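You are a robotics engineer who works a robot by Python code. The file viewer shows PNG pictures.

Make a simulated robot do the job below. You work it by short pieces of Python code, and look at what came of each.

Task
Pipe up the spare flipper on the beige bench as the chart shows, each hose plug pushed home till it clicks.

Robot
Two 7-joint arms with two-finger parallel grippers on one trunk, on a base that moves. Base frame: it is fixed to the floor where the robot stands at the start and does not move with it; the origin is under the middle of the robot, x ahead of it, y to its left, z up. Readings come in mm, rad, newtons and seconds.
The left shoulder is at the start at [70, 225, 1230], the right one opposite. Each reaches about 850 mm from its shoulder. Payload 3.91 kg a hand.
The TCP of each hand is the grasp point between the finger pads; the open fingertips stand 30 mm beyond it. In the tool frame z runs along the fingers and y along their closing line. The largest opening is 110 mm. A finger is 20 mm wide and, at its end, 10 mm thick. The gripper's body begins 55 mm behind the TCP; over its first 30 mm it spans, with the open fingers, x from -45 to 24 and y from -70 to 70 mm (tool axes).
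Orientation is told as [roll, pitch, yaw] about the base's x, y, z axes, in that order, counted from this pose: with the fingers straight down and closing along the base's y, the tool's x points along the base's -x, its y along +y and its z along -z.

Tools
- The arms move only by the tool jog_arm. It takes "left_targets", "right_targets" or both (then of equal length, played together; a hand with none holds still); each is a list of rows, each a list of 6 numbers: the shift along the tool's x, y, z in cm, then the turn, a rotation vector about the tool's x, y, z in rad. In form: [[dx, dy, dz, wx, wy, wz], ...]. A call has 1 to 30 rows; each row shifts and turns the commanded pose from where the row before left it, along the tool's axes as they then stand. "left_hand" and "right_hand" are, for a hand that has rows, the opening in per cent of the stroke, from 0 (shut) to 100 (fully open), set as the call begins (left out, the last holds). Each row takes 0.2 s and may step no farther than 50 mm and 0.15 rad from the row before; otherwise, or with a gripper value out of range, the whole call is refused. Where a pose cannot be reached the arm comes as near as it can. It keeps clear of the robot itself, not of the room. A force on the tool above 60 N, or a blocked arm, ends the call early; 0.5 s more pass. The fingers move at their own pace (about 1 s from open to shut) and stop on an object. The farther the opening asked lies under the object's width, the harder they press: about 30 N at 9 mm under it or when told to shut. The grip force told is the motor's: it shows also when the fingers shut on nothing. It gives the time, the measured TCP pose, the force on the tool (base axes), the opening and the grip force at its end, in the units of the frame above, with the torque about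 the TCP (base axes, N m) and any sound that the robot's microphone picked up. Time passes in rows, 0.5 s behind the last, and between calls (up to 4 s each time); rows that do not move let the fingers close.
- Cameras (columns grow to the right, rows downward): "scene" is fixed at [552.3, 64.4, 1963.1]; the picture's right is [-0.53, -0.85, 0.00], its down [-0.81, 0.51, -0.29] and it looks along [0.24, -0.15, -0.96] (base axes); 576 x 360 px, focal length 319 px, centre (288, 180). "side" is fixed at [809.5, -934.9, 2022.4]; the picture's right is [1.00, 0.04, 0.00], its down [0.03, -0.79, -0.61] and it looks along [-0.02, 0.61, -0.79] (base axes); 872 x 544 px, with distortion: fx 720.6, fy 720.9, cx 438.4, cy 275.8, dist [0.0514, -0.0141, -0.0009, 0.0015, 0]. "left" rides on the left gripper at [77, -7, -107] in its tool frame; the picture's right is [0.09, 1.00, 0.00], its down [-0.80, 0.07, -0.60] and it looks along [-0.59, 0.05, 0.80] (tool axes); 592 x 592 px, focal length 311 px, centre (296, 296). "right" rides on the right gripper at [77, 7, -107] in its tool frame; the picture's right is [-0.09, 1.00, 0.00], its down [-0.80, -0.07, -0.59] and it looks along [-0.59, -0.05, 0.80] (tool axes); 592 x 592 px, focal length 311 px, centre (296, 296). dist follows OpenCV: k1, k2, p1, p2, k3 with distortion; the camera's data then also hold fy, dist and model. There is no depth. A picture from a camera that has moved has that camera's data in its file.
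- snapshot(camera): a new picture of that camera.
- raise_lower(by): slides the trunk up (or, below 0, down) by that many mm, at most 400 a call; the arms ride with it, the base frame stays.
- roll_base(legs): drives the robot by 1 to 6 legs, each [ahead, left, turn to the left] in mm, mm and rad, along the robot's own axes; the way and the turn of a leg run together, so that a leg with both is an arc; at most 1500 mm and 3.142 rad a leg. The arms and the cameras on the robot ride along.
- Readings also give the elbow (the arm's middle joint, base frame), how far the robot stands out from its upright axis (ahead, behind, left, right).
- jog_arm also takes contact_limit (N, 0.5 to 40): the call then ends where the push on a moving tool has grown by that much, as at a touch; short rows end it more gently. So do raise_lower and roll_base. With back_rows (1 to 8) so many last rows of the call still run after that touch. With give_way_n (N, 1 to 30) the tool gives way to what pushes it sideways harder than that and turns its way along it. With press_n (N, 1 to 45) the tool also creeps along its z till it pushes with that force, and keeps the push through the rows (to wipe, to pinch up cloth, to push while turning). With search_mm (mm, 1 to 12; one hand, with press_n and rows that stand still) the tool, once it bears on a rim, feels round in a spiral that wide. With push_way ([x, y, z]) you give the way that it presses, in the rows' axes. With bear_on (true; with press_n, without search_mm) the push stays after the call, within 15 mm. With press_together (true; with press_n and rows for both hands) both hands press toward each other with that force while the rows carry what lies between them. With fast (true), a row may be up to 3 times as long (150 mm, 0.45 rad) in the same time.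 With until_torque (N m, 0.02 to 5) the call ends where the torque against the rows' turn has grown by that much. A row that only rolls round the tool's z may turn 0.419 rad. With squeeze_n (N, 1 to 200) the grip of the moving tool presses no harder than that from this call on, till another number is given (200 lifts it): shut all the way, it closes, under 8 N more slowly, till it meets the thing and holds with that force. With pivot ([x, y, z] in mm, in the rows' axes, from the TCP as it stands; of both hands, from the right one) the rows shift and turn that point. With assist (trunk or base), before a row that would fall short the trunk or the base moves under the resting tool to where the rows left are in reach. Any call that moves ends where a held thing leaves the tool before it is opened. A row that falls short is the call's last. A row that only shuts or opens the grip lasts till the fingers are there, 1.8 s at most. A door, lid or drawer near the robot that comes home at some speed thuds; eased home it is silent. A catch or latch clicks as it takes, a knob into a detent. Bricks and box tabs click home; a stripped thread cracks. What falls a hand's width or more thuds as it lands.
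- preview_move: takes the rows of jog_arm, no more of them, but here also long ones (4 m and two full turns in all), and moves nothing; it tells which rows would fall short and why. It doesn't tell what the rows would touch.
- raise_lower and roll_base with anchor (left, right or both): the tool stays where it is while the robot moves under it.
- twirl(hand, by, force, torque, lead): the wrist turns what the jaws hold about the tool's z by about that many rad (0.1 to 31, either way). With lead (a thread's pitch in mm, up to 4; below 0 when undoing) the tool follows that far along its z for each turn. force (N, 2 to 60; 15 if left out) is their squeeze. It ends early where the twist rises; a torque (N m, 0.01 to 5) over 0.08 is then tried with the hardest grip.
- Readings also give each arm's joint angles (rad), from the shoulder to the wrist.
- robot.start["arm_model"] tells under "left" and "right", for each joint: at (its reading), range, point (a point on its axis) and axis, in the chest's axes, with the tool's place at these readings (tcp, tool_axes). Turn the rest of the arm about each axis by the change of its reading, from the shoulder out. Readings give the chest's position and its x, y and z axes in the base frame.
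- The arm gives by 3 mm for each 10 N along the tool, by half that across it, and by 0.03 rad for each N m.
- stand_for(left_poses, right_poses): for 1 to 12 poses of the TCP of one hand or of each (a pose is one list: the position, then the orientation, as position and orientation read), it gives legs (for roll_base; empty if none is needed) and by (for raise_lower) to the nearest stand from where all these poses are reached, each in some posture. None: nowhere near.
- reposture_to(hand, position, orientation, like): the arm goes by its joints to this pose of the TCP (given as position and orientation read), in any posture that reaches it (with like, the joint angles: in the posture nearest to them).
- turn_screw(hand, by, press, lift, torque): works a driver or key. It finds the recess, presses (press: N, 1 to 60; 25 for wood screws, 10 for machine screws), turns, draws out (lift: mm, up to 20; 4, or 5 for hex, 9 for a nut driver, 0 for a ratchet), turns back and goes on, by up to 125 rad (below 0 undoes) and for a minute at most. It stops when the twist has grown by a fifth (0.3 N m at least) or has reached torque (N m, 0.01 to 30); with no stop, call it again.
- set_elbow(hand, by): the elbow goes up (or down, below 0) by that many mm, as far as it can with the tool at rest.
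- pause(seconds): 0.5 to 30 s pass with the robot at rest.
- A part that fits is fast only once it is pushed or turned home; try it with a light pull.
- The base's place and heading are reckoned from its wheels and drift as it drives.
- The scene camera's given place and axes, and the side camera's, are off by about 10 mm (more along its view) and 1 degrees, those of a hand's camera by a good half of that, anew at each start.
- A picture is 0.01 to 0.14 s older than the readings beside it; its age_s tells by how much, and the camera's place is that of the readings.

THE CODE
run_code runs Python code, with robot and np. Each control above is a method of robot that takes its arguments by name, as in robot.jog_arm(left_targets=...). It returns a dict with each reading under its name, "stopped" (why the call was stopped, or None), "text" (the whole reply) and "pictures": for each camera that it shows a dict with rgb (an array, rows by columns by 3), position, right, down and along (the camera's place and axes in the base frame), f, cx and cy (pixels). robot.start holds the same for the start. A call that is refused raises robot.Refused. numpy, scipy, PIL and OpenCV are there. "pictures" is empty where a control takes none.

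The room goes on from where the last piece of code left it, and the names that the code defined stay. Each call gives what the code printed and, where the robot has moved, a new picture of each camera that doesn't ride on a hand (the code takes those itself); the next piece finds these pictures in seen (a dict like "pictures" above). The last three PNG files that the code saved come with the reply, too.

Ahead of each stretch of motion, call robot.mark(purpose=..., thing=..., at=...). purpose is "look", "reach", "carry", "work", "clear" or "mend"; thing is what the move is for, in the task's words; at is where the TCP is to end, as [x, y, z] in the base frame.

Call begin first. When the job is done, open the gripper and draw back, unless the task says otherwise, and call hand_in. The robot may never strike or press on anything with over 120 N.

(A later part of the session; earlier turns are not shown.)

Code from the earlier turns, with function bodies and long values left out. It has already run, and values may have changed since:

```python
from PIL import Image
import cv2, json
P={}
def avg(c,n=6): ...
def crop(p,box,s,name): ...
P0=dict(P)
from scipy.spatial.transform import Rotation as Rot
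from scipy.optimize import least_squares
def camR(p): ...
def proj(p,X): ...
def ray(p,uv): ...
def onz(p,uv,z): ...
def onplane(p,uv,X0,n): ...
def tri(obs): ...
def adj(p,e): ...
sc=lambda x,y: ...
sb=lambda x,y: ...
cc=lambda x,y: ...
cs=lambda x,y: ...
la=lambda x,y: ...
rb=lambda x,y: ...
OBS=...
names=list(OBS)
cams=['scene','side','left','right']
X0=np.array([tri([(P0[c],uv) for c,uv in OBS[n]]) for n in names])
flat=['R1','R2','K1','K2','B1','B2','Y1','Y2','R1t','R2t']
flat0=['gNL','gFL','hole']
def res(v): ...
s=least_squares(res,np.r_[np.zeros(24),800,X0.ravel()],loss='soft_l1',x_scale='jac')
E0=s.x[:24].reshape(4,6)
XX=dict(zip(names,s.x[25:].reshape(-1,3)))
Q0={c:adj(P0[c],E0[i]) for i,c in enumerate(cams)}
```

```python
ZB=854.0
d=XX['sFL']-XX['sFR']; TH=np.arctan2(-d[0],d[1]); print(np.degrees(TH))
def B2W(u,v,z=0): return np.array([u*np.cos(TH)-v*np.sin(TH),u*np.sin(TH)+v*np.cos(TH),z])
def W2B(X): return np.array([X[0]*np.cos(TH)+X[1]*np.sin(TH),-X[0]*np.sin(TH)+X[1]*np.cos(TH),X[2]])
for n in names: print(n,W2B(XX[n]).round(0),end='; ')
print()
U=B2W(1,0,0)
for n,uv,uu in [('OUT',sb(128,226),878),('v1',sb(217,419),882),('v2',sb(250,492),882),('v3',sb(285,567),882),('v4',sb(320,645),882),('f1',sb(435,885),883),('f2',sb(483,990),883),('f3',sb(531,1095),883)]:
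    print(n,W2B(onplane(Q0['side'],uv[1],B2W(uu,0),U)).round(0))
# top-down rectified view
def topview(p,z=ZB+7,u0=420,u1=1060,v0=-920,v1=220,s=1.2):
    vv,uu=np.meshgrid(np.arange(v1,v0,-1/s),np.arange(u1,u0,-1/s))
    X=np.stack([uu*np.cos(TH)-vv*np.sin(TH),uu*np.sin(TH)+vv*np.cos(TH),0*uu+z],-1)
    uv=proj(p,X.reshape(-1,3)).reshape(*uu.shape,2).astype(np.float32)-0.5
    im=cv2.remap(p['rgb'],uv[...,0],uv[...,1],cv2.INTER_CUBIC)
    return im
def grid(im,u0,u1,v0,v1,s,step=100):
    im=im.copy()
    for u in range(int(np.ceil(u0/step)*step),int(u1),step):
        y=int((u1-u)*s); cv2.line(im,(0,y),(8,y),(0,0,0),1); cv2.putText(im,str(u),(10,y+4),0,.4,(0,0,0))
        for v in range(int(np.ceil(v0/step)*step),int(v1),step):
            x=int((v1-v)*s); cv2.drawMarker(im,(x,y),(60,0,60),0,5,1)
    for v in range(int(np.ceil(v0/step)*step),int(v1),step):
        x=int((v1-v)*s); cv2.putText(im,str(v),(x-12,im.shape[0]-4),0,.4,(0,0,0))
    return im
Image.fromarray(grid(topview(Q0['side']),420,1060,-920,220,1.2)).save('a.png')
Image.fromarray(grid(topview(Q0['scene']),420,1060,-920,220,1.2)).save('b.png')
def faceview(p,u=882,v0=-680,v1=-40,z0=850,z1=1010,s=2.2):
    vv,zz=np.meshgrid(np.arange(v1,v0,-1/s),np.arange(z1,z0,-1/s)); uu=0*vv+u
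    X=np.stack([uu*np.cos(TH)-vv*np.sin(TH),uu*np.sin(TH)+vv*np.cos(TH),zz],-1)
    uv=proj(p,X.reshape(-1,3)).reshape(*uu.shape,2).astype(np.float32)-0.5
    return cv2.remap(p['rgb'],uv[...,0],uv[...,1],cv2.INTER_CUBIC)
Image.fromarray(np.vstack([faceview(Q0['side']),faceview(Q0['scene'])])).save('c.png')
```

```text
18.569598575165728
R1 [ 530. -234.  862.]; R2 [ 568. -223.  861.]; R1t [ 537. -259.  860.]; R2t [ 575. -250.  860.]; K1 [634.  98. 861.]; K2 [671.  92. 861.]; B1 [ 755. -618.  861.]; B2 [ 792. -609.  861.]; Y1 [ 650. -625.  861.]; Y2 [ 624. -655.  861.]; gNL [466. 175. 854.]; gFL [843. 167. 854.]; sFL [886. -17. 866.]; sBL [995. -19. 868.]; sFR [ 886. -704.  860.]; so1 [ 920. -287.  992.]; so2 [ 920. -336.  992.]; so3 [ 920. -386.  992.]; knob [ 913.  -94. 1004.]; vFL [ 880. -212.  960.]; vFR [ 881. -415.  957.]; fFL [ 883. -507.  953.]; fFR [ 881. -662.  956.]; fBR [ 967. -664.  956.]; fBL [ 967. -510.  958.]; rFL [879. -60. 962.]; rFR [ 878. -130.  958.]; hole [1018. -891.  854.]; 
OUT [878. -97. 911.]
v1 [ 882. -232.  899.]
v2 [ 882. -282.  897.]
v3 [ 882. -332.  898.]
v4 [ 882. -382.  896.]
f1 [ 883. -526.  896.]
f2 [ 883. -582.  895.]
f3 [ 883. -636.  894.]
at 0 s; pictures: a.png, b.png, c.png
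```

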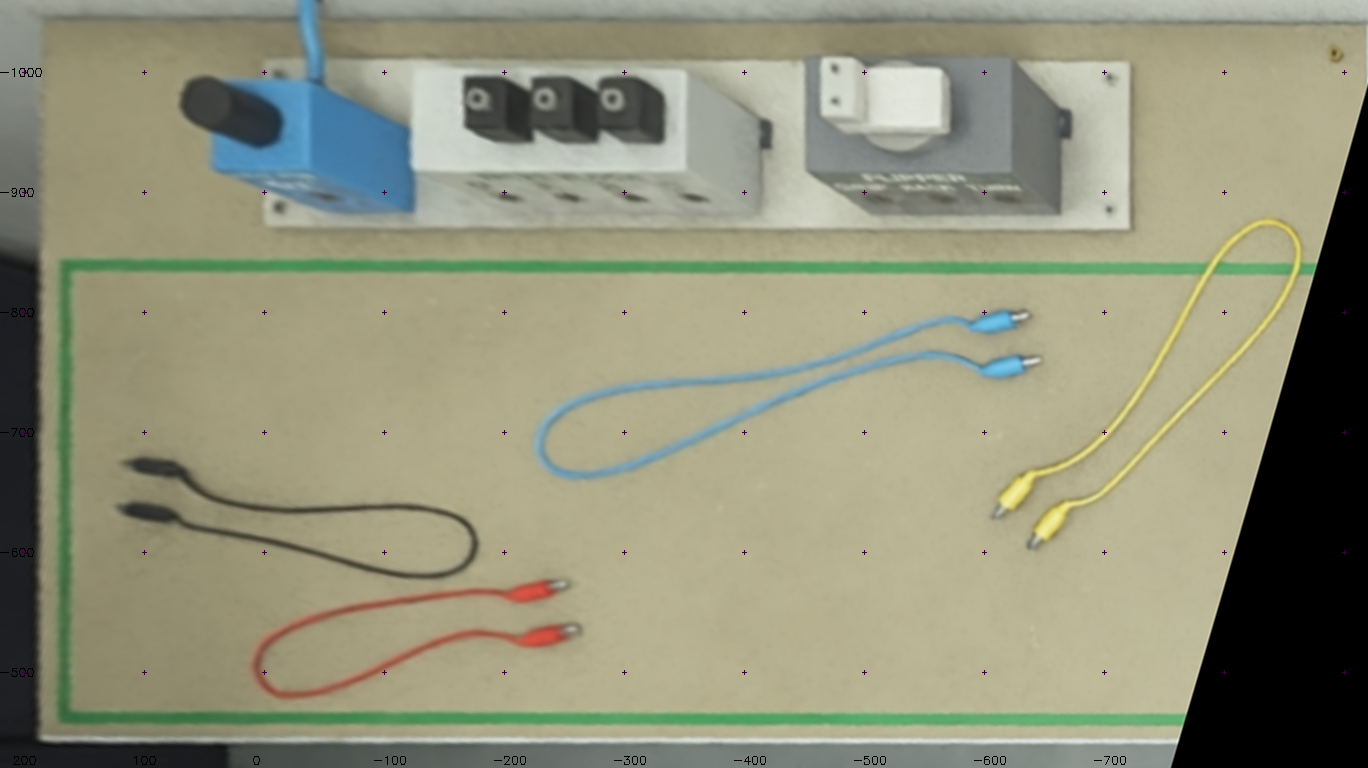

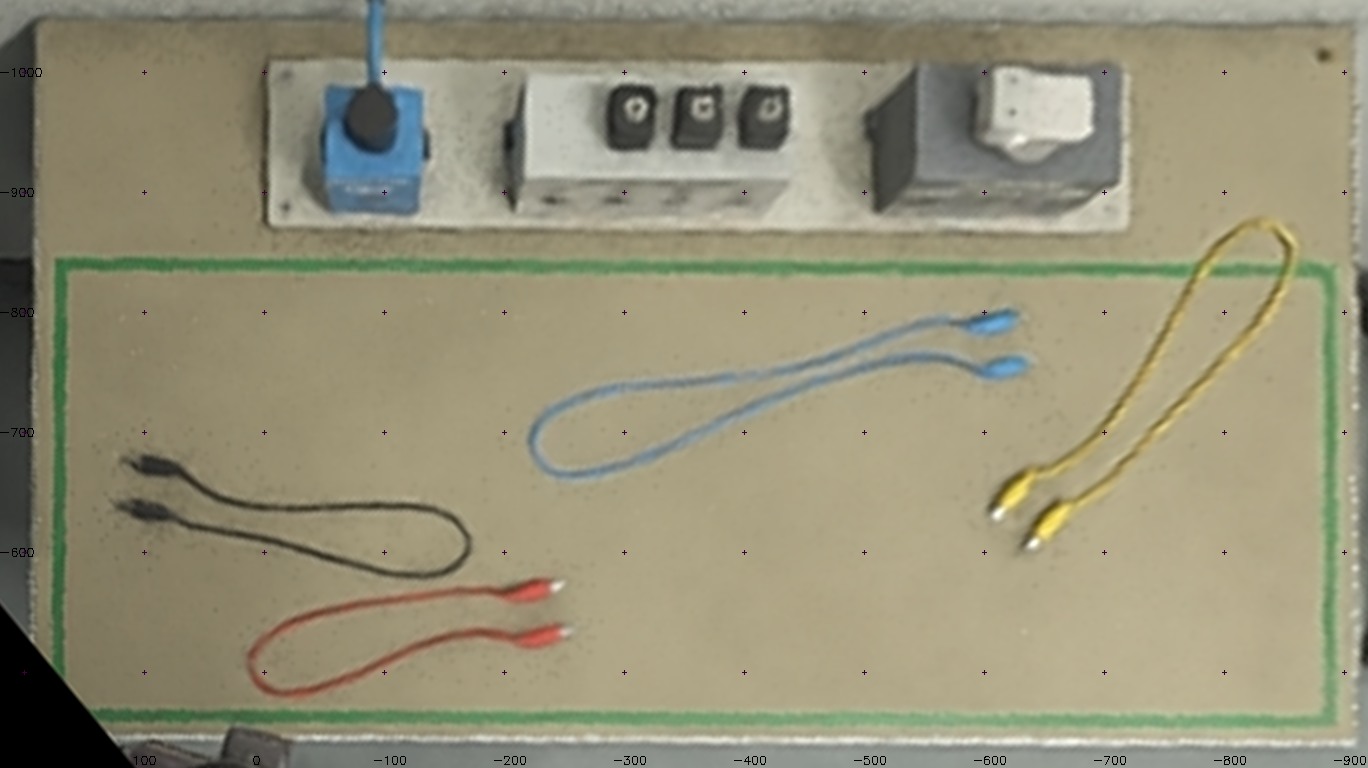

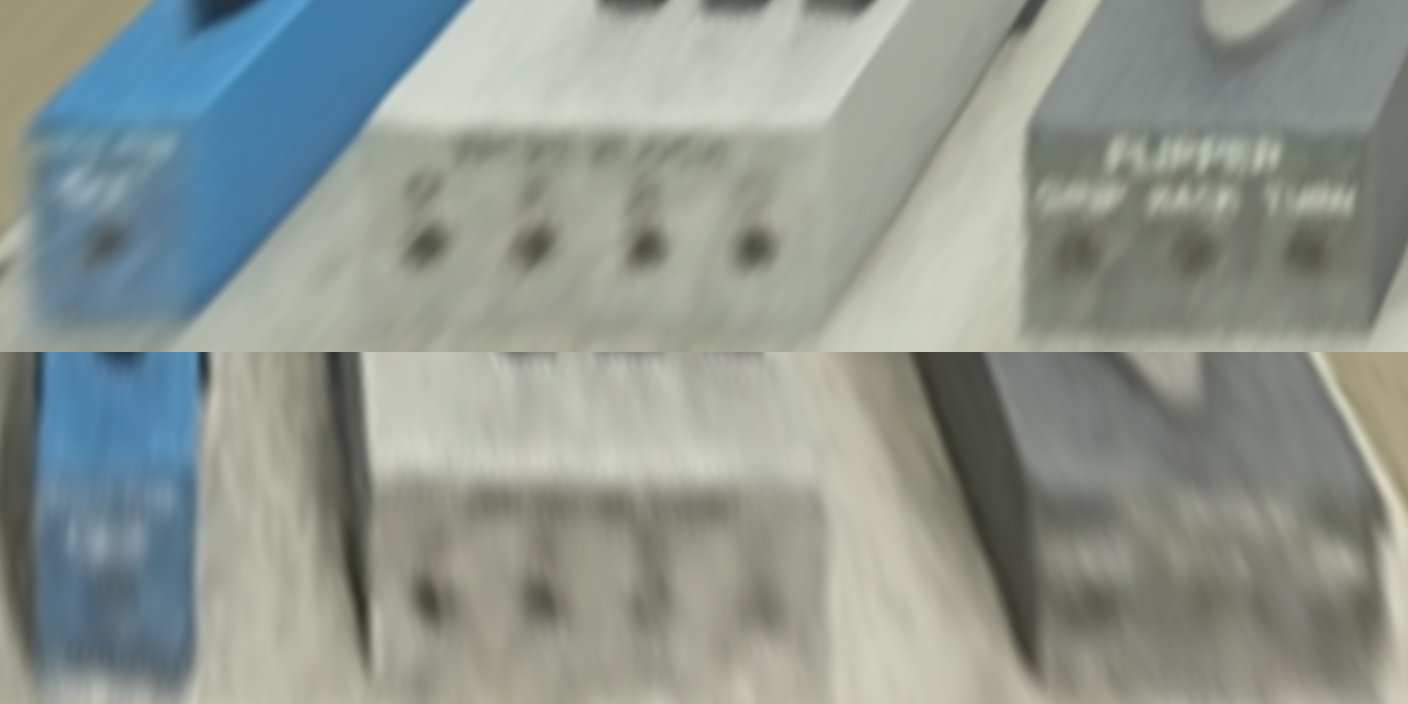

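```python
AM={h:{k:np.array(v) for k,v in robot.start['arm_model'][h].items()} for h in ['left','right']}
def rodr(a,t):
    K=np.array([[0,-a[2],a[1]],[a[2],0,-a[0]],[-a[1],a[0],0]]); return np.eye(3)+np.sin(t)*K+(1-np.cos(t))*K@K
for h in AM: AM[h]['axis']=AM[h]['axis']/np.linalg.norm(AM[h]['axis'],axis=1)[:,None]
def fk(h,q,full=False):
    m=AM[h]; R=np.eye(3); t=np.zeros(3); pts=[]; axs=[]
    for i in range(7):
        p=m['point'][i]; pts.append(R@p+t); axs.append(R@m['axis'][i])
        Ri=rodr(m['axis'][i],q[i]-m['at'][i]); t=R@(p-Ri@p)+t; R=R@Ri
    P_=R@m['tcp']+t; Rt=R@m['tool_axes'].T
    return (P_,Rt,np.array(pts),np.array(axs)) if full else (P_,Rt)
R00=np.diag([-1.,1,-1])
def Rz(a): return rodr([0,0,1],a)
def Ry(a): return rodr([0,1,0],a)
def Rtool(yaw,tilt): return Rz(yaw)@Ry(-tilt)@R00   # fingers lean forward (towards yaw) by tilt
def rpy2R(o): return Rot.from_euler('xyz',o).as_matrix()@R00
def R2rpy(R): return Rot.from_matrix(R@R00).as_euler('xyz')
def ik(h,p,R,q0,it=60):
    lo,hi=AM[h]['range'].T; q=np.array(q0,float); mid=(lo+hi)/2; half=(hi-lo)/2
    for k in range(it):
        P_,Rt,pts,axs=fk(h,q,True)
        e=np.r_[(p-P_)/300,Rot.from_matrix(R@Rt.T).as_rotvec()]
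        J=np.vstack([np.cross(axs,P_-pts).T/300,axs.T])
        s_=(q-mid)/half
        W=np.diag(np.clip(1-s_**8,0.02,1))
        Ji=W@J.T@np.linalg.inv(J@W@J.T+1e-4*np.eye(6))
        g=-0.1*s_**7 if k<it-10 else 0*s_
        dq=Ji@e+(np.eye(7)-Ji@J)@g
        dq*=min(1,0.3/max(1e-9,np.abs(dq).max())); q=np.clip(q+dq,lo,hi)
    P_,Rt=fk(h,q)
    return q,np.linalg.norm(p-P_),np.linalg.norm(Rot.from_matrix(R@Rt.T).as_rotvec())
def track(h,q,p1,y1,t1,y0,t0,n=6):
    p0,_=fk(h,q)
    for s_ in np.linspace(0,1,n+1)[1:]:
        q,ep,er=ik(h,p0+(p1-p0)*s_,Rtool(y0+(y1-y0)*s_,t0+(t1-t0)*s_),q,20 if s_<1 else 40)
    return q,ep,er
PL={'K1':(634,98,84),'K2':(671,92,84),'R1':(530,-234,-80),'R2':(568,-223,-80),'B1':(755,-618,-80),'B2':(792,-609,-80),'Y1':(650,-625,140),'Y2':(624,-655,140)}
PO={'OUT':-96,'P':-234,'A':-284,'B':-334,'C':-384,'GRIP':-529,'BACK':-584,'TURN':-638}
def test(h,stand,uvz,yaw,tilt,chz=1229):
    bu,bv,bh=stand; bh=np.radians(bh)
    y=np.radians(yaw)-bh; t=np.radians(tilt); R=Rtool(y,t)
    p=Rz(-bh)@(np.array(uvz,float)-[bu,bv,chz])-24*R[:,2]
    q,ep,er=track(h,AM[h]['at'],p,y,t,0,0)
    lo,hi=AM[h]['range'].T; m=np.minimum(q-lo,hi-q)
    return ep,er,m.min(),int(m.argmin())+1,q
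import time; t=time.time()
for stand in [(260,-330,0),(300,-400,0)]:
  for tilt in [15]:
    print(stand,tilt)
    for h in ['left','right']:
        s_=''
        for n,(u,v,y) in PL.items():
            ep,er,m,j,q=test(h,stand,(u,v,861),y,tilt); s_+=f"{n}:{'ok' if ep<1 and er<.01 else 'NO'}({m:.2f}j{j}) "
        s_+='\n     '
        for n,v in PO.items():
            ep,er,m,j,q=test(h,stand,(868,v,897),0,tilt); s_+=f"{n}:{'ok' if ep<1 and er<.01 else 'NO'}({m:.2f}j{j}) "
        print(h,s_)
print(time.time()-t)
```

```text
(260, -330, 0) 15
left K1:NO(0.00j5) K2:NO(0.00j5) R1:ok(0.09j4) R2:ok(0.18j4) B1:NO(0.00j2) B2:NO(0.00j2) Y1:NO(0.00j2) Y2:NO(0.00j2) 
     OUT:ok(0.32j5) P:ok(0.25j5) A:ok(0.23j5) B:ok(0.20j5) C:ok(0.19j5) GRIP:NO(0.00j2) BACK:NO(0.00j2) TURN:NO(0.00j2) 
right K1:NO(0.00j1) K2:NO(0.00j1) R1:NO(0.00j1) R2:NO(0.00j1) B1:NO(0.00j1) B2:NO(0.00j1) Y1:ok(0.21j2) Y2:ok(0.30j1) 
     OUT:NO(0.00j1) P:NO(0.00j1) A:NO(0.00j1) B:NO(0.00j1) C:NO(0.00j1) GRIP:NO(0.00j1) BACK:NO(0.00j1) TURN:ok(0.03j2) 
(300, -400, 0) 15
left K1:NO(0.00j3) K2:NO(0.00j5) R1:NO(0.00j4) R2:ok(0.05j4) B1:ok(0.10j2) B2:ok(0.07j2) Y1:NO(0.00j2) Y2:NO(0.00j2) 
     OUT:ok(0.34j5) P:ok(0.27j5) A:ok(0.24j5) B:ok(0.20j5) C:ok(0.18j5) GRIP:ok(0.08j2) BACK:NO(0.00j2) TURN:NO(0.00j2) 
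right K1:NO(0.00j1) K2:NO(0.00j1) R1:NO(0.00j1) R2:NO(0.00j1) B1:NO(0.00j1) B2:NO(0.00j1) Y1:ok(0.17j2) Y2:ok(0.28j2) 
     OUT:NO(0.00j1) P:NO(0.00j1) A:NO(0.00j1) B:NO(0.00j1) C:NO(0.00j1) GRIP:NO(0.00j1) BACK:NO(0.00j1) TURN:ok(0.03j2) 
4.594553470611572
at 0 s; pictures: none, as the robot has not moved
```

```python
crop(P0['side'],(0,0,330,520),2.5,'a.png')
crop(P0['right'],(0,0,592,400),2.2,'b.png')
crop(P0['left'],(0,0,592,300),2.2,'c.png')
print('legs')
print(W2B(onz(Q0['left'],(351,102),0)),W2B(onz(Q0['right'],(437,90),0)))
print(W2B(onz(Q0['left'],(104,170),0)),W2B(onz(Q0['right'],(191,202),0)))
for uv in [(250,400),(240,340),(200,312),(140,318),(55,400),(70,455),(130,480),(200,470),(235,440)]:
    print(uv,onz(Q0['side'],uv,200).round(0),onz(Q0['side'],uv,280).round(0))
print(tri([(Q0['left'],(282,27)),(Q0['right'],(378,28))]))
```

```text
legs
[510.429 157.916   0.   ] [514.037 158.032   0.   ]
[ 509.9   -870.138    0.   ] [ 499.577 -879.265    0.   ]
(250, 400) [250.   2. 200.] [275. -40. 280.]
(240, 340) [181. 197. 200.] [209. 147. 280.]
(200, 312) [ 40. 292. 200.] [ 74. 238. 280.]
(140, 318) [-134.  264.  200.] [-92. 211. 280.]
(55, 400) [-286.  -16.  200.] [-238.  -57.  280.]
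(70, 455) [-189. -174.  200.] [-145. -208.  280.]
(130, 480) [ -12. -237.  200.] [  24. -268.  280.]
(200, 470) [ 161. -205.  200.] [ 189. -237.  280.]
(235, 440) [ 234. -119.  200.] [ 259. -154.  280.]
[259.981  54.07  184.19 ]
at 0 s; pictures: a.png, b.png, c.png
```

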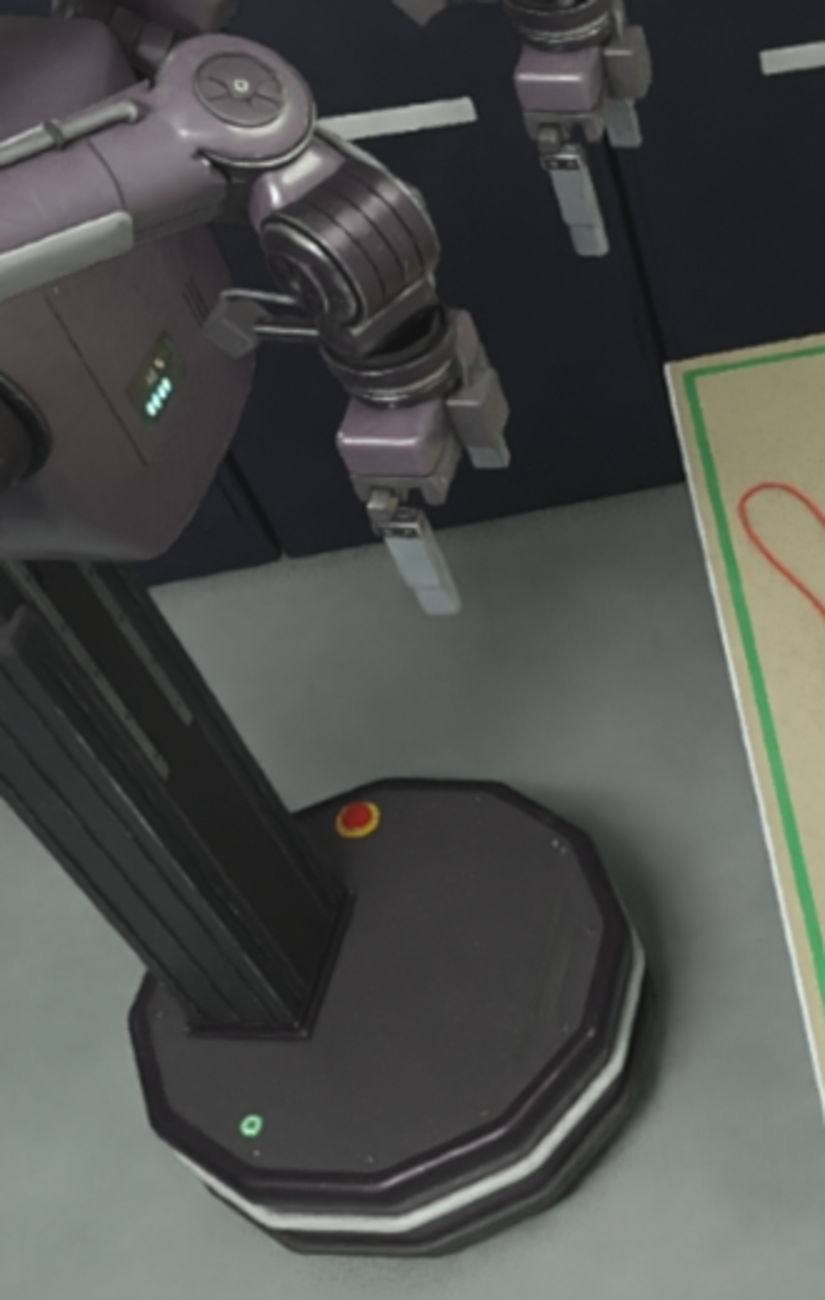

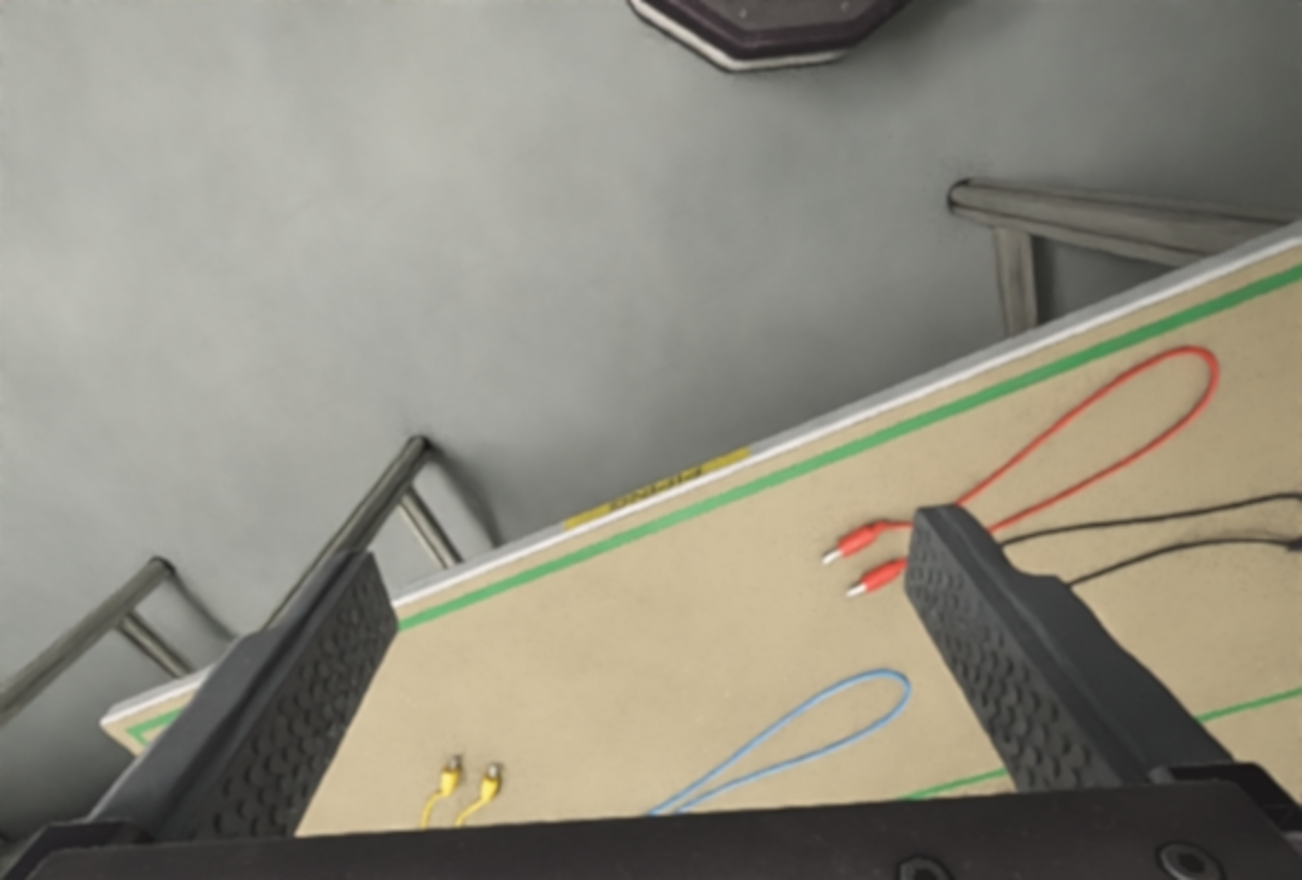

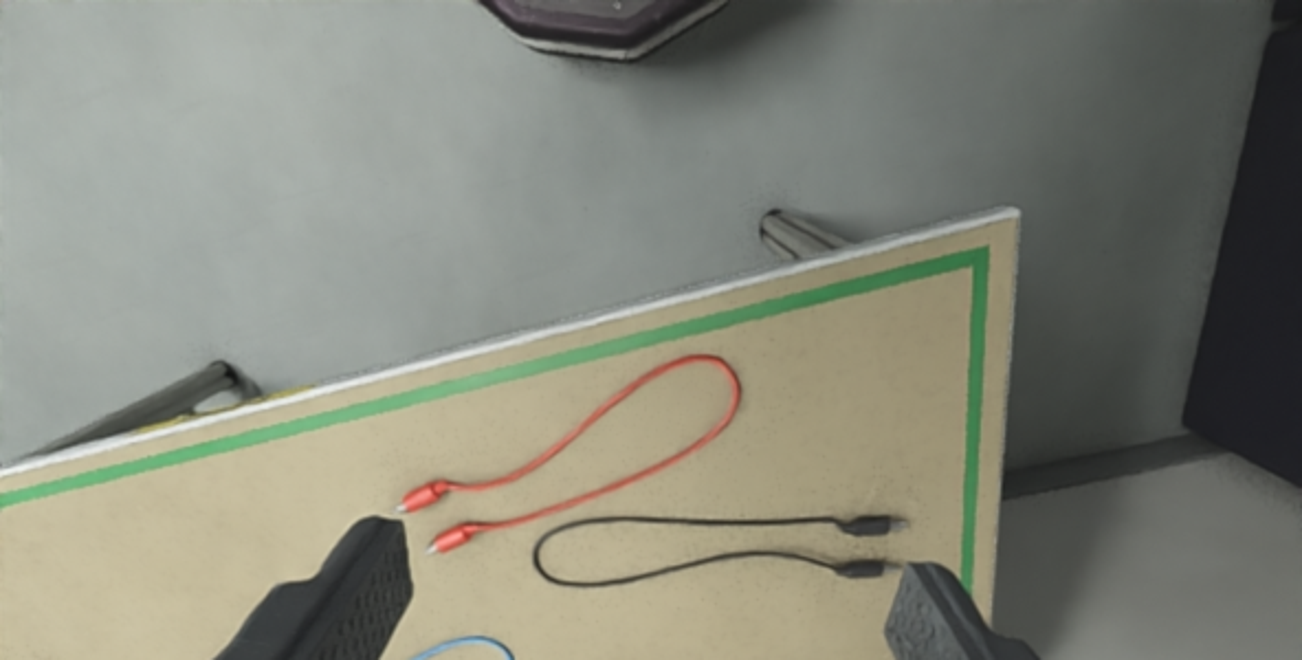

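```python
rng=np.random.default_rng(0)
lo,hi=AM['right']['range'].T
sols=[]
for i in range(25):
    q,ep,er=ik('right',np.array([480,-200,-250.]),Rtool(0,0.26),rng.uniform(lo,hi),80)
    if ep<1 and er<.01: sols.append(q); 
for q in sols: print(q.round(2),fk('right',q,True)[2][3].round(0))
print(ik('left',np.array([480,200,-250.]),Rtool(0,0.26),AM['left']['at'],80))
```

```text
[-0.96  2.41  0.82  2.02 -1.01  0.03  2.77] [ 264. -415.  123.]
[-0.96  2.41  0.82  2.02 -1.01  0.03  2.77] [ 264. -415.  123.]
[-0.96  2.41  0.82  2.02 -1.01  0.03  2.77] [ 264. -415.  123.]
[ 1.88  0.86 -1.93  1.99 -1.26 -0.1   2.67] [ 267. -440.   58.]
(array([ 1.877,  0.861, -1.927,  1.987, -1.266, -0.097,  2.676]), np.float64(1.2710574864626038e-13), np.float64(3.432432855601626e-16))
at 0 s; pictures: none, as the robot has not moved
```

```python
QN=np.array([1.877,0.861,-1.927,1.987,-1.266,-0.097,2.676])
def test(h,stand,uvz,yaw,tilt,chz=1229):
    bu,bv,bh=stand; bh=np.radians(bh)
    y=np.radians(yaw)-bh; t=np.radians(tilt); R=Rtool(y,t)
    p=Rz(-bh)@(np.array(uvz,float)-[bu,bv,chz])-24*R[:,2]
    q,ep,er=track(h,QN,p,y,t,0,0.26,n=3)
    lo,hi=AM[h]['range'].T; m=np.minimum(q-lo,hi-q)
    return (f"{m.min():.2f}j{m.argmin()+1}" if ep<1 and er<.01 else f"--NO{m.argmin()+1}")
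def row(h,stand,pls,pos,tilt=15,chz=1229):
    return ' '.join([f"{n}:{test(h,stand,(*PL[n][:2],861),PL[n][2],tilt,chz)}" for n in pls]+[f"{n}:{test(h,stand,(868,PO[n],897),0,tilt,chz)}" for n in pos])
for bu in [260,310]:
  for bv in [-450,-520,-590]:
    st=(bu,bv,0)
    print(st,'L',row('left',st,['B1','B2','R1','R2'],['A','TURN','C','GRIP']),'| R',row('right',st,['Y1','Y2'],['B','BACK']))
for st in [(260,-60,0),(260,-120,0),(260,-200,0),(260,-120,20),(260,-200,20),(260,-300,20),(260,-400,30)]:
    print(st,'R',row('right',st,['K1','K2'],['OUT','P']),'| L',row('left',st,['K1','K2','R1','R2'],['OUT','P','C','GRIP']))
```

```text
(260, -450, 0) L B1:0.23j2 B2:0.18j2 R1:0.06j4 R2:0.18j4 A:0.27j5 TURN:--NO2 C:0.23j5 GRIP:0.17j5 | R Y1:0.29j5 Y2:0.26j5 B:0.06j2 BACK:0.26j5
(260, -520, 0) L B1:0.44j5 B2:0.43j2 R1:0.14j4 R2:0.26j4 A:0.30j5 TURN:--NO2 C:0.26j5 GRIP:0.20j5 | R Y1:0.33j5 Y2:0.32j5 B:--NO2 BACK:0.23j5
(260, -590, 0) L B1:0.45j5 B2:0.45j5 R1:0.27j4 R2:0.33j5 A:0.33j5 TURN:0.18j5 C:0.29j5 GRIP:0.22j5 | R Y1:0.37j5 Y2:0.36j5 B:--NO2 BACK:0.20j5
(310, -450, 0) L B1:0.29j2 B2:0.28j2 R1:--NO4 R2:0.04j4 A:0.25j5 TURN:--NO2 C:0.19j5 GRIP:0.13j5 | R Y1:0.28j5 Y2:0.25j5 B:0.12j5 BACK:0.23j5
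(310, -520, 0) L B1:0.44j5 B2:0.44j5 R1:0.02j4 R2:0.13j4 A:0.29j5 TURN:0.12j5 C:0.23j5 GRIP:0.15j5 | R Y1:0.34j5 Y2:0.31j5 B:--NO2 BACK:0.19j5
(310, -590, 0) L B1:0.45j5 B2:0.45j5 R1:0.16j4 R2:0.27j4 A:0.31j5 TURN:0.14j5 C:0.27j5 GRIP:0.19j5 | R Y1:0.38j5 Y2:0.36j5 B:--NO2 BACK:0.16j5
(260, -60, 0) R K1:0.36j2 K2:0.37j2 OUT:0.21j5 P:0.28j5 | L K1:--NO5 K2:--NO5 R1:0.25j2 R2:0.31j2 OUT:0.19j5 P:--NO2 C:--NO2 GRIP:--NO2
(260, -120, 0) R K1:0.16j2 K2:0.17j2 OUT:0.19j5 P:0.25j5 | L K1:--NO5 K2:--NO5 R1:0.38j5 R2:0.41j5 OUT:0.21j5 P:0.06j2 C:--NO2 GRIP:--NO2
(260, -200, 0) R K1:--NO2 K2:--NO2 OUT:0.06j2 P:0.21j5 | L K1:--NO5 K2:--NO5 R1:0.32j4 R2:0.38j4 OUT:0.24j5 P:0.19j5 C:--NO2 GRIP:--NO2
(260, -120, 20) R K1:0.41j5 K2:0.43j5 OUT:0.14j5 P:0.22j5 | L K1:--NO6 K2:--NO6 R1:0.14j2 R2:0.17j2 OUT:--NO2 P:--NO2 C:--NO2 GRIP:--NO2
(260, -200, 20) R K1:0.34j2 K2:0.37j2 OUT:0.11j5 P:0.17j5 | L K1:--NO5 K2:0.03j6 R1:0.39j2 R2:0.42j2 OUT:0.14j2 P:--NO2 C:--NO2 GRIP:--NO2
(260, -300, 20) R K1:--NO2 K2:--NO2 OUT:0.11j5 P:0.12j5 | L K1:--NO5 K2:0.07j6 R1:0.37j4 R2:0.44j5 OUT:0.31j5 P:0.03j2 C:--NO2 GRIP:--NO2
(260, -400, 30) R K1:--NO2 K2:--NO2 OUT:0.06j2 P:0.07j5 | L K1:--NO5 K2:--NO5 R1:0.42j5 R2:0.43j5 OUT:0.10j2 P:--NO2 C:--NO2 GRIP:--NO2
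at 0 s; pictures: none, as the robot has not moved
```

```python
S=dict(robot.start)
def upd(r):
    global S
    for k,v in r.items():
        if k!='pictures': S[k]=v
    return r
def pose(h,r=None):
    r=r or S; return np.array(r[h+'_position'],float),rpy2R(r[h+'_orientation'])
def rows_from(poses,p,R):
    out=[]
    for p1,R1 in poses:
        out.append([float(x) for x in np.r_[R.T@(p1-p)/10,Rot.from_matrix(R.T@R1).as_rotvec()]]); p,R=p1,R1
    return out
for h in ['left','right']:
    p,R=pose(h); c=P0[h]
    print(h,R.T@(c['position']-p)); print((R.T@camR(c)).T)
    for x in (10,-10):
        print([proj(c,p+R@np.array([x,y,30])).round(1) for y in (-55,55)],[proj(Q0[h],p+R@np.array([x,y,30])).round(1) for y in (-55,55)])
def strip(p,boxes,s):
    return np.hstack([np.array(Image.fromarray(p['rgb']).crop(b).resize(((b[2]-b[0])*s,(b[3]-b[1])*s),Image.BICUBIC)) for b in boxes])
Image.fromarray(strip(P0['left'],[(130,225,200,305),(390,245,460,325)],9)).save('a.png')
Image.fromarray(strip(P0['right'],[(125,240,195,320),(400,220,470,300)],9)).save('b.png')
p,R=pose('right')
r=robot.preview_move(right_targets=rows_from([(np.array([380,100,960.]),Rtool(np.radians(84),.26))],p,R)); print(r['text'])
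r=robot.preview_move(right_targets=rows_from([(np.array([600,-20,920.]),Rtool(0,.26))],p,R)); print(r['text'])
print(W2B(onz(Q0['left'],(540,195),0)),W2B(onz(Q0['side'],(110,225),0)),W2B(onz(Q0['side'],(270,195),0)))
```

```text
left [  77.822   -6.522 -107.545]
[[ 0.087  0.996  0.001]
 [-0.8    0.071 -0.596]
 [-0.594  0.051  0.803]]
[array([182.7, 230.8]), array([408.2, 248.8])] [array([187.1, 236. ]), array([407.6, 253.5])]
[array([187.7, 266.7]), array([396.9, 282.2])] [array([191.7, 270.8]), array([396.6, 286. ])]
right [  77.401    6.817 -105.984]
[[-0.088  0.996 -0.001]
 [-0.802 -0.071 -0.593]
 [-0.591 -0.052  0.805]]
[array([182.4, 250.7]), array([409.9, 232.4])] [array([174.4, 249.1]), array([407.3, 229.6])]
[array([193.9, 284.3]), array([404.9, 268.6])] [array([186.7, 283.6]), array([402.4, 266.8])]
right hand would fall short: row 1 (row 1: joint 2, 5 at its end (1 is at the shoulder); short by 216.0 mm and 0.82 rad; another posture of the arm reaches the last pose; with assist the robot looks for a place from which the rows are in reach)
right hand would fall short: row 1 (row 1: joint 2, 5 at its end (1 is at the shoulder); short by 246.0 mm and 0.157 rad; another posture of the arm reaches the last pose; with assist the robot looks for a place from which the rows are in reach)
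[1043.875  908.671   -0.   ] [-186.711  907.802   -0.   ] [399.27 898.52   0.  ]
at 0 s; pictures: scene, side, a.png, b.png
```

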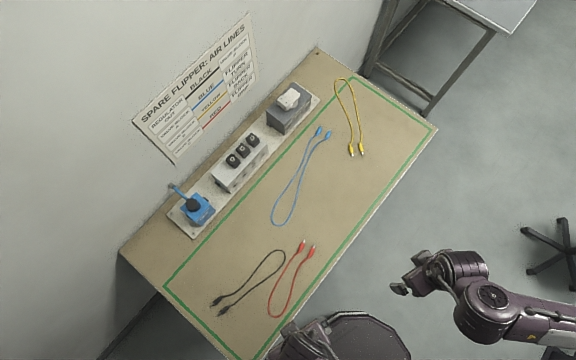

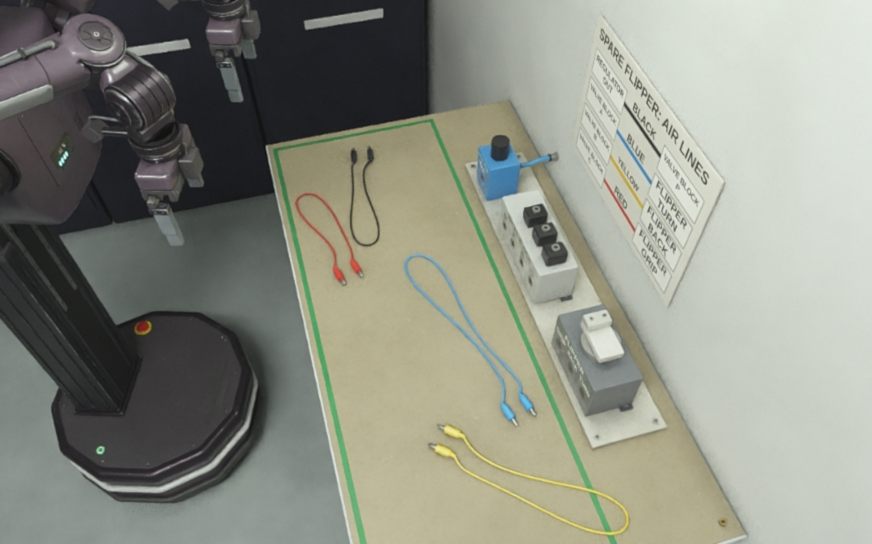

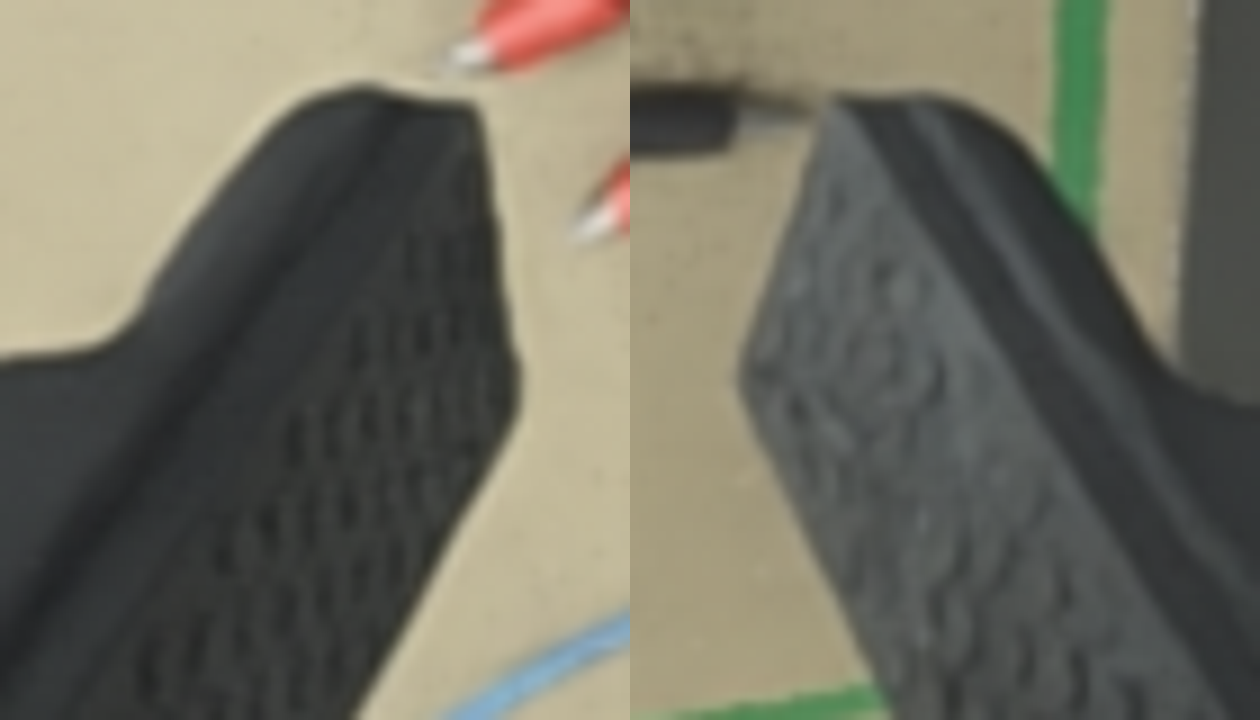

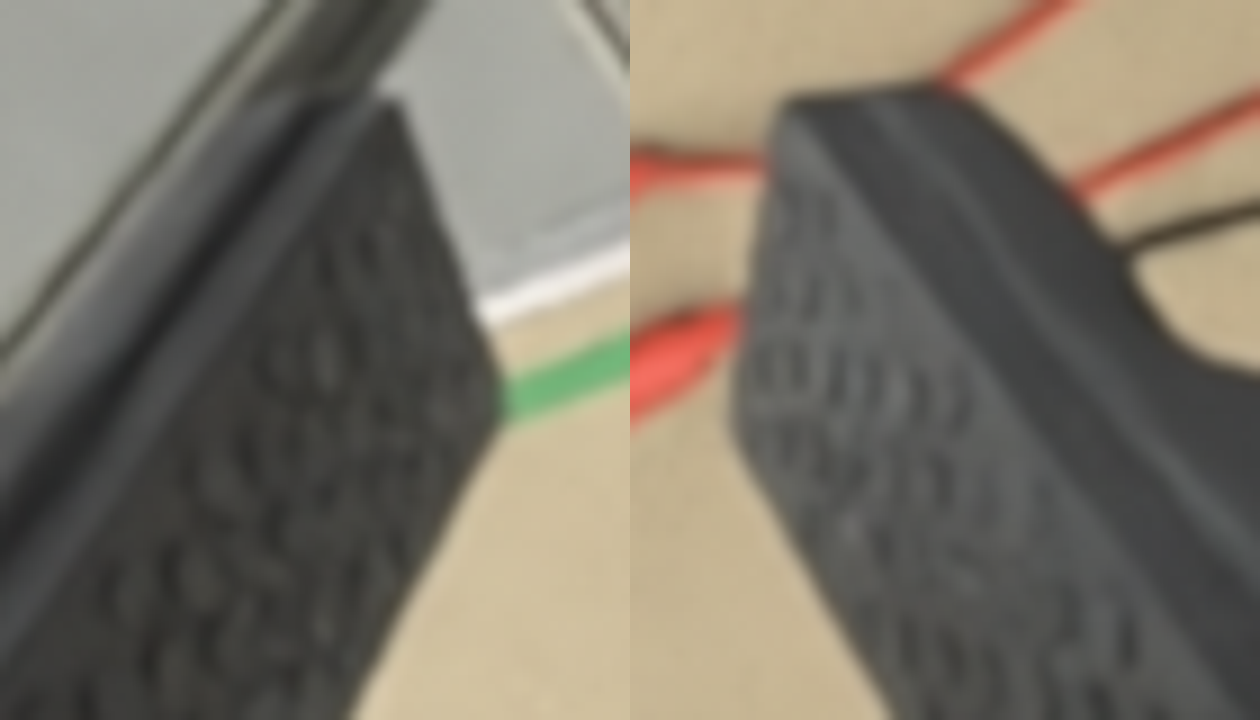

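```python
from scipy.interpolate import PchipInterpolator, CubicSpline
def yt(R):
    # yaw and tilt of a tool pose
    y=np.arctan2(-R[0,1],R[1,1]); z=Rz(-y)@R[:,2]; return y,np.arctan2(z[0],-z[2])
def path(p0,R0,wps,step=40,rstep=0.12,nmin=2,ease=True):
    # wps: list of (p,R); smooth curve through them with gentle start and end
    Ps=np.array([p0]+[w[0] for w in wps],float); Rs=[R0]+[w[1] for w in wps]
    rv=[Rot.from_matrix(Rs[i].T@Rs[i+1]).as_rotvec() for i in range(len(wps))]
    L=np.array([max(np.linalg.norm(Ps[i+1]-Ps[i])/step,np.linalg.norm(rv[i])/rstep,1e-3) for i in range(len(wps))])
    T=np.r_[0,np.cumsum(L)]
    f=PchipInterpolator(T,Ps) if len(wps)>1 else (lambda t:Ps[0]+(Ps[1]-Ps[0])*t/T[-1])
    n=max(nmin,int(np.ceil(T[-1]))+(2 if ease and T[-1]>1.5 else 0))
    while True:
        w=np.ones(n)
        if ease and n>=5: w[0]=w[-1]=0.35; w[1]=w[-2]=0.75
        elif ease and n>=3: w[0]=w[-1]=0.6
        ts=np.cumsum(w)/w.sum()*T[-1]; out=[]
        for t in ts:
            i=min(np.searchsorted(T,t,side='right')-1,len(wps)-1); s_=(t-T[i])/L[i]
            out.append((np.array(f(min(t,T[-1]))),Rs[i]@Rot.from_rotvec(rv[i]*s_).as_matrix()))
        rows=np.array(rows_from(out,p0,R0))
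        if np.linalg.norm(rows[:,:3],axis=1).max()<4.9 and np.linalg.norm(rows[:,3:],axis=1).max()<0.148: return rows.tolist()
        n+=1
def brief(r,h):
    p,R=pose(h,r); y,t=yt(R)
    print(f"t={r['t']} stop={r['stopped']} p={p} yaw={np.degrees(y):.1f} tilt={np.degrees(t):.1f} rpy={r[h+'_orientation']} F={r[h+'_contact_force']} w={r[h+'_width']} g={r[h+'_gripper_force']} q={r[h+'_joint angles']}")
    for l in r['text'].split('\n'):
        if any(k in l.lower() for k in ['sound','click','heard','short','thud','micro']): print('  >>',l)
def move(h,wps,opening=None,step=40,rstep=0.12,nmin=2,check=True,extra=[],**kw):
    p,R=pose(h); rows=path(p,R,wps,step,rstep,nmin)+extra
    if check:
        t=robot.preview_move(**{h+'_targets':rows})['text']
        if 'would fall short' in t: print('PREVIEW',t); raise RuntimeError('short')
    a={h+'_targets':rows}
    if opening is not None: a[h+'_hand']=float(opening/110*100)
    r=upd(robot.jog_arm(**a,**kw)); brief(r,h); return r
SH=[]
def shot(h,tag,n=3):
    rs=[robot.snapshot(camera=h) for i in range(n)]
    p=dict(rs[-1]['pictures'][h]); p['rgb']=np.mean([q['pictures'][h]['rgb'].astype(float) for q in rs],0).round().astype(np.uint8)
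    p.update(tag=tag,h=h,tcp=pose(h),w=S[h+'_width'],stand=STAND); SH.append(p); globals()['I_'+tag]=p; return p
STAND=0
robot.mark(purpose='reach',thing='black hose plug',at=[400,340,1230])
r=move('left',[(np.array([400,340,1230.]),Rtool(-0.25,0.2))])
tgt=B2W(260,-100)[:2]; th=TH+np.radians(5)
V=np.array([[np.sin(th),-(1-np.cos(th))],[1-np.cos(th),np.sin(th)]])/th
leg=np.linalg.solve(V,tgt); print(tgt,leg,th)
robot.mark(purpose='reach',thing='black hose plug',at=[607,295,885])
r=upd(robot.roll_base(legs=[[float(leg[0]),float(leg[1]),float(th)]])); print(r['text'])
STAND=1
shot('left','s1L'); shot('right','s1R')
crop(I_s1L,(0,0,592,400),2,'a.png'); crop(I_s1R,(0,0,592,400),2,'b.png')
```

```text
PREVIEW left hand would fall short: row 6, 7, 8 (row 6: joint 1, 5 at its end (1 is at the shoulder); short by 33.0 mm and 0.052 rad; another posture of the arm reaches the last pose; with assist the robot looks for a place from which the rows are in reach)
Traceback (most recent call last):
  File "code11", line 45, in <module>
    r=move('left',[(np.array([400,340,1230.]),Rtool(-0.25,0.2))])
  File "code11", line 34, in move
    if 'would fall short' in t: print('PREVIEW',t); raise RuntimeError('short')
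                                                    ^^^^^^^^^^^^^^^^^^^^^^^^^^^
RuntimeError: short
at 0 s; pictures: scene, side
```

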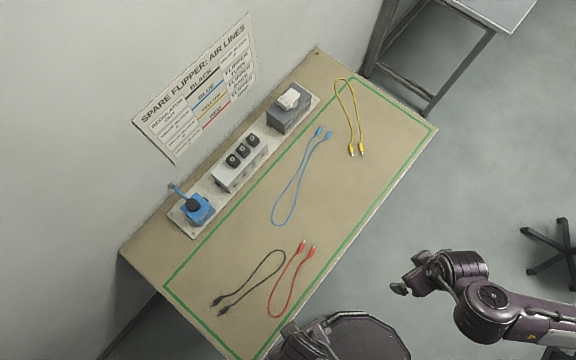

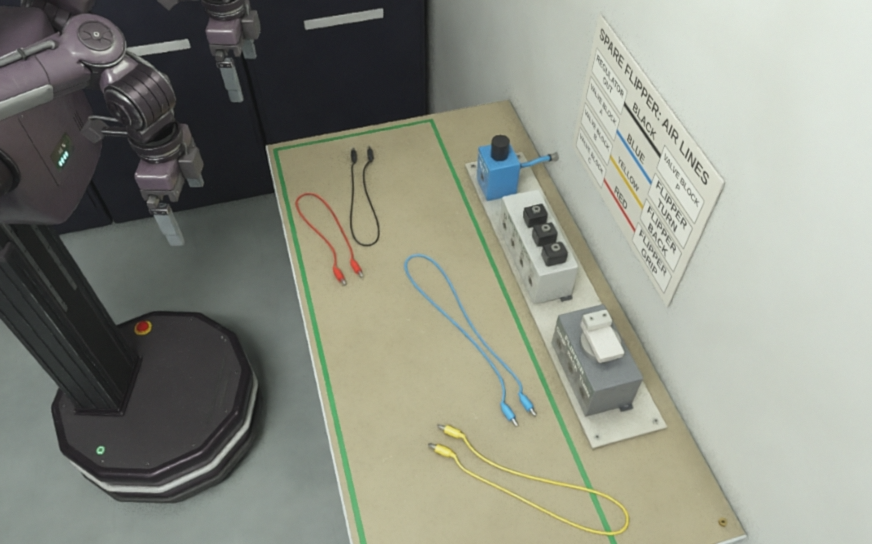

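```python
p,R=pose('left')
for P_,y,t in [((430,400,1120),-.3,.35),((430,380,1160),-.3,.45),((420,420,1100),-.3,.3),((450,370,1180),-.35,.5)]:
    rows=path(p,R,[(np.array(P_,float),Rtool(y,t))])
    q,ep,er=track('left',AM['left']['at'],np.array(P_)-[3.7,0,1229],y,t,0,0)
    print(P_,robot.preview_move(left_targets=rows)['text'],q.round(2),ep)
```

```text
(430, 400, 1120) left hand would fall short: row 8, 9, 10 (row 8: joint 1, 3, 5 at its end (1 is at the shoulder); short by 9.0 mm and 0.017 rad; another posture of the arm reaches the last pose; with assist the robot looks for a place from which the rows are in reach) [ 2.97  1.47 -2.57  1.98 -1.47  0.21  1.76] 23.060716381080848
(430, 380, 1160) left hand would fall short: row 7, 8, 9 (row 7: joint 1, 5 at its end (1 is at the shoulder); short by 14.0 mm and 0.035 rad; another posture of the arm reaches the last pose; with assist the robot looks for a place from which the rows are in reach) [ 2.97  1.49 -2.42  2.04 -1.47  0.23  1.82] 29.415952010506242
(420, 420, 1100) left hand would fall short: row 9, 10, 11 (row 9: joint 3, 5 at its end (1 is at the shoulder); short by 38.0 mm and 0.052 rad; another posture of the arm reaches the last pose; with assist the robot looks for a place from which the rows are in reach) [ 2.97  1.52 -2.57  1.95 -1.47  0.16  1.68] 43.63213703612596
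(450, 370, 1180) left hand would fall short: row 8, 9 (row 8: joint 1, 5 at its end (1 is at the shoulder); short by 10.0 mm and 0.017 rad; another posture of the arm reaches the last pose; with assist the robot looks for a place from which the rows are in reach) [ 2.97  1.41 -2.43  1.99 -1.47  0.28  1.8 ] 5.710459804484109
at 0 s; pictures: scene, side
```

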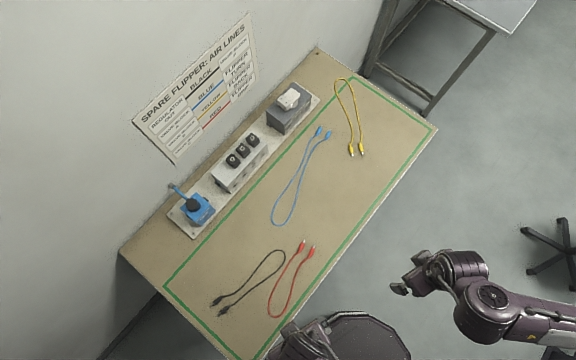

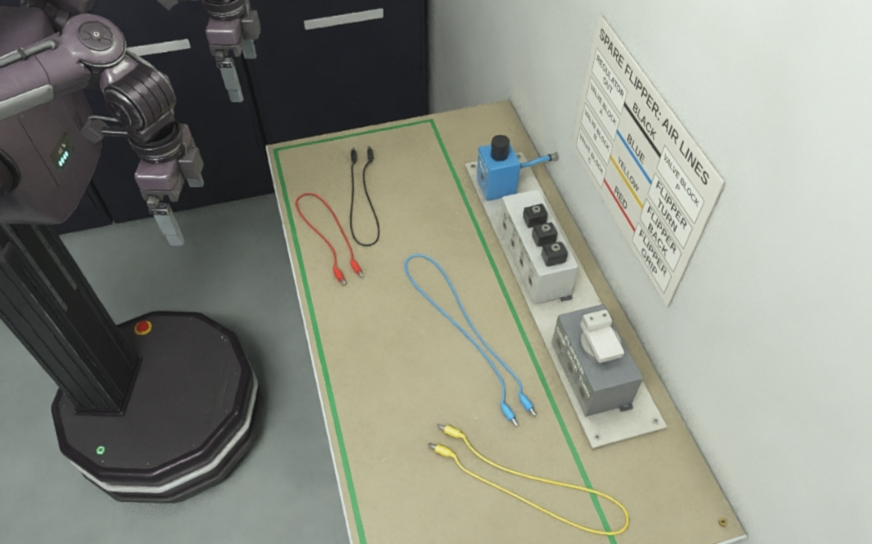

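```python
lo,hi=AM['left']['range'].T
for P_ in [(450,400,1080),(500,400,1100),(500,430,1060),(520,380,1130),(450,450,1020)]:
    for y,t in [(0,.35),(0,.55),(.3,.45)]:
        q,ep,er=track('left',AM['left']['at'],np.array(P_)-[3.7,0,1229],y,t,0,0)
        print(P_,y,t,q.round(2),round(ep,1),np.minimum(q-lo,hi-q).min().round(2),fk('left',q,True)[2][3].round(0))
```

```text
(450, 400, 1080) 0 0.35 [ 2.69  1.43 -2.43  2.   -1.45  0.05  2.1 ] 0.0 0.01 [103. 521.  42.]
(450, 400, 1080) 0 0.55 [ 2.04  1.65 -1.73  2.14 -1.37 -0.12  2.05] 0.0 0.1 [ 65. 526.  -4.]
(450, 400, 1080) 0.3 0.45 [ 2.72  1.44 -2.45  2.1  -1.46 -0.12  2.47] 0.0 0.01 [102. 521.  42.]
(500, 400, 1100) 0 0.35 [ 2.45  1.26 -2.23  1.81 -1.39  0.12  2.08] 0.0 0.07 [143. 506.  75.]
(500, 400, 1100) 0 0.55 [ 2.21  1.47 -1.92  1.96 -1.33 -0.09  2.05] 0.0 0.13 [110. 522.  25.]
(500, 400, 1100) 0.3 0.45 [ 2.45  1.27 -2.22  1.91 -1.4  -0.06  2.45] 0.0 0.07 [141. 507.  73.]
(500, 430, 1060) 0 0.35 [ 2.24  1.36 -2.08  1.76 -1.37  0.03  1.96] 0.0 0.1 [135. 515.  42.]
(500, 430, 1060) 0 0.55 [ 2.04  1.54 -1.86  1.92 -1.23 -0.12  1.93] 0.0 0.24 [ 93. 525.   8.]
(500, 430, 1060) 0.3 0.45 [ 2.2   1.39 -2.04  1.87 -1.36 -0.16  2.32] 0.0 0.1 [130. 517.  36.]
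(520, 380, 1130) 0 0.35 [ 2.48  1.13 -2.24  1.74 -1.38  0.2   2.13] 0.0 0.09 [164. 490. 105.]
(520, 380, 1130) 0 0.55 [ 2.33  1.33 -2.    1.9  -1.34 -0.03  2.13] 0.0 0.12 [135. 513.  55.]
(520, 380, 1130) 0.3 0.45 [ 2.49  1.13 -2.24  1.85 -1.38  0.03  2.5 ] 0.0 0.08 [162. 490. 106.]
(450, 450, 1020) 0 0.35 [ 2.02  1.58 -1.89  1.9  -1.37 -0.07  1.88] 0.0 0.09 [ 83. 526.   2.]
(450, 450, 1020) 0 0.55 [ 1.93  1.75 -1.83  2.04 -1.16 -0.16  1.82] 0.0 0.3 [ 34. 524. -17.]
(450, 450, 1020) 0.3 0.45 [ 1.99  1.61 -1.87  2.01 -1.34 -0.25  2.23] 0.0 0.13 [ 75. 526.  -2.]
at 0 s; pictures: none, as the robot has not moved
```

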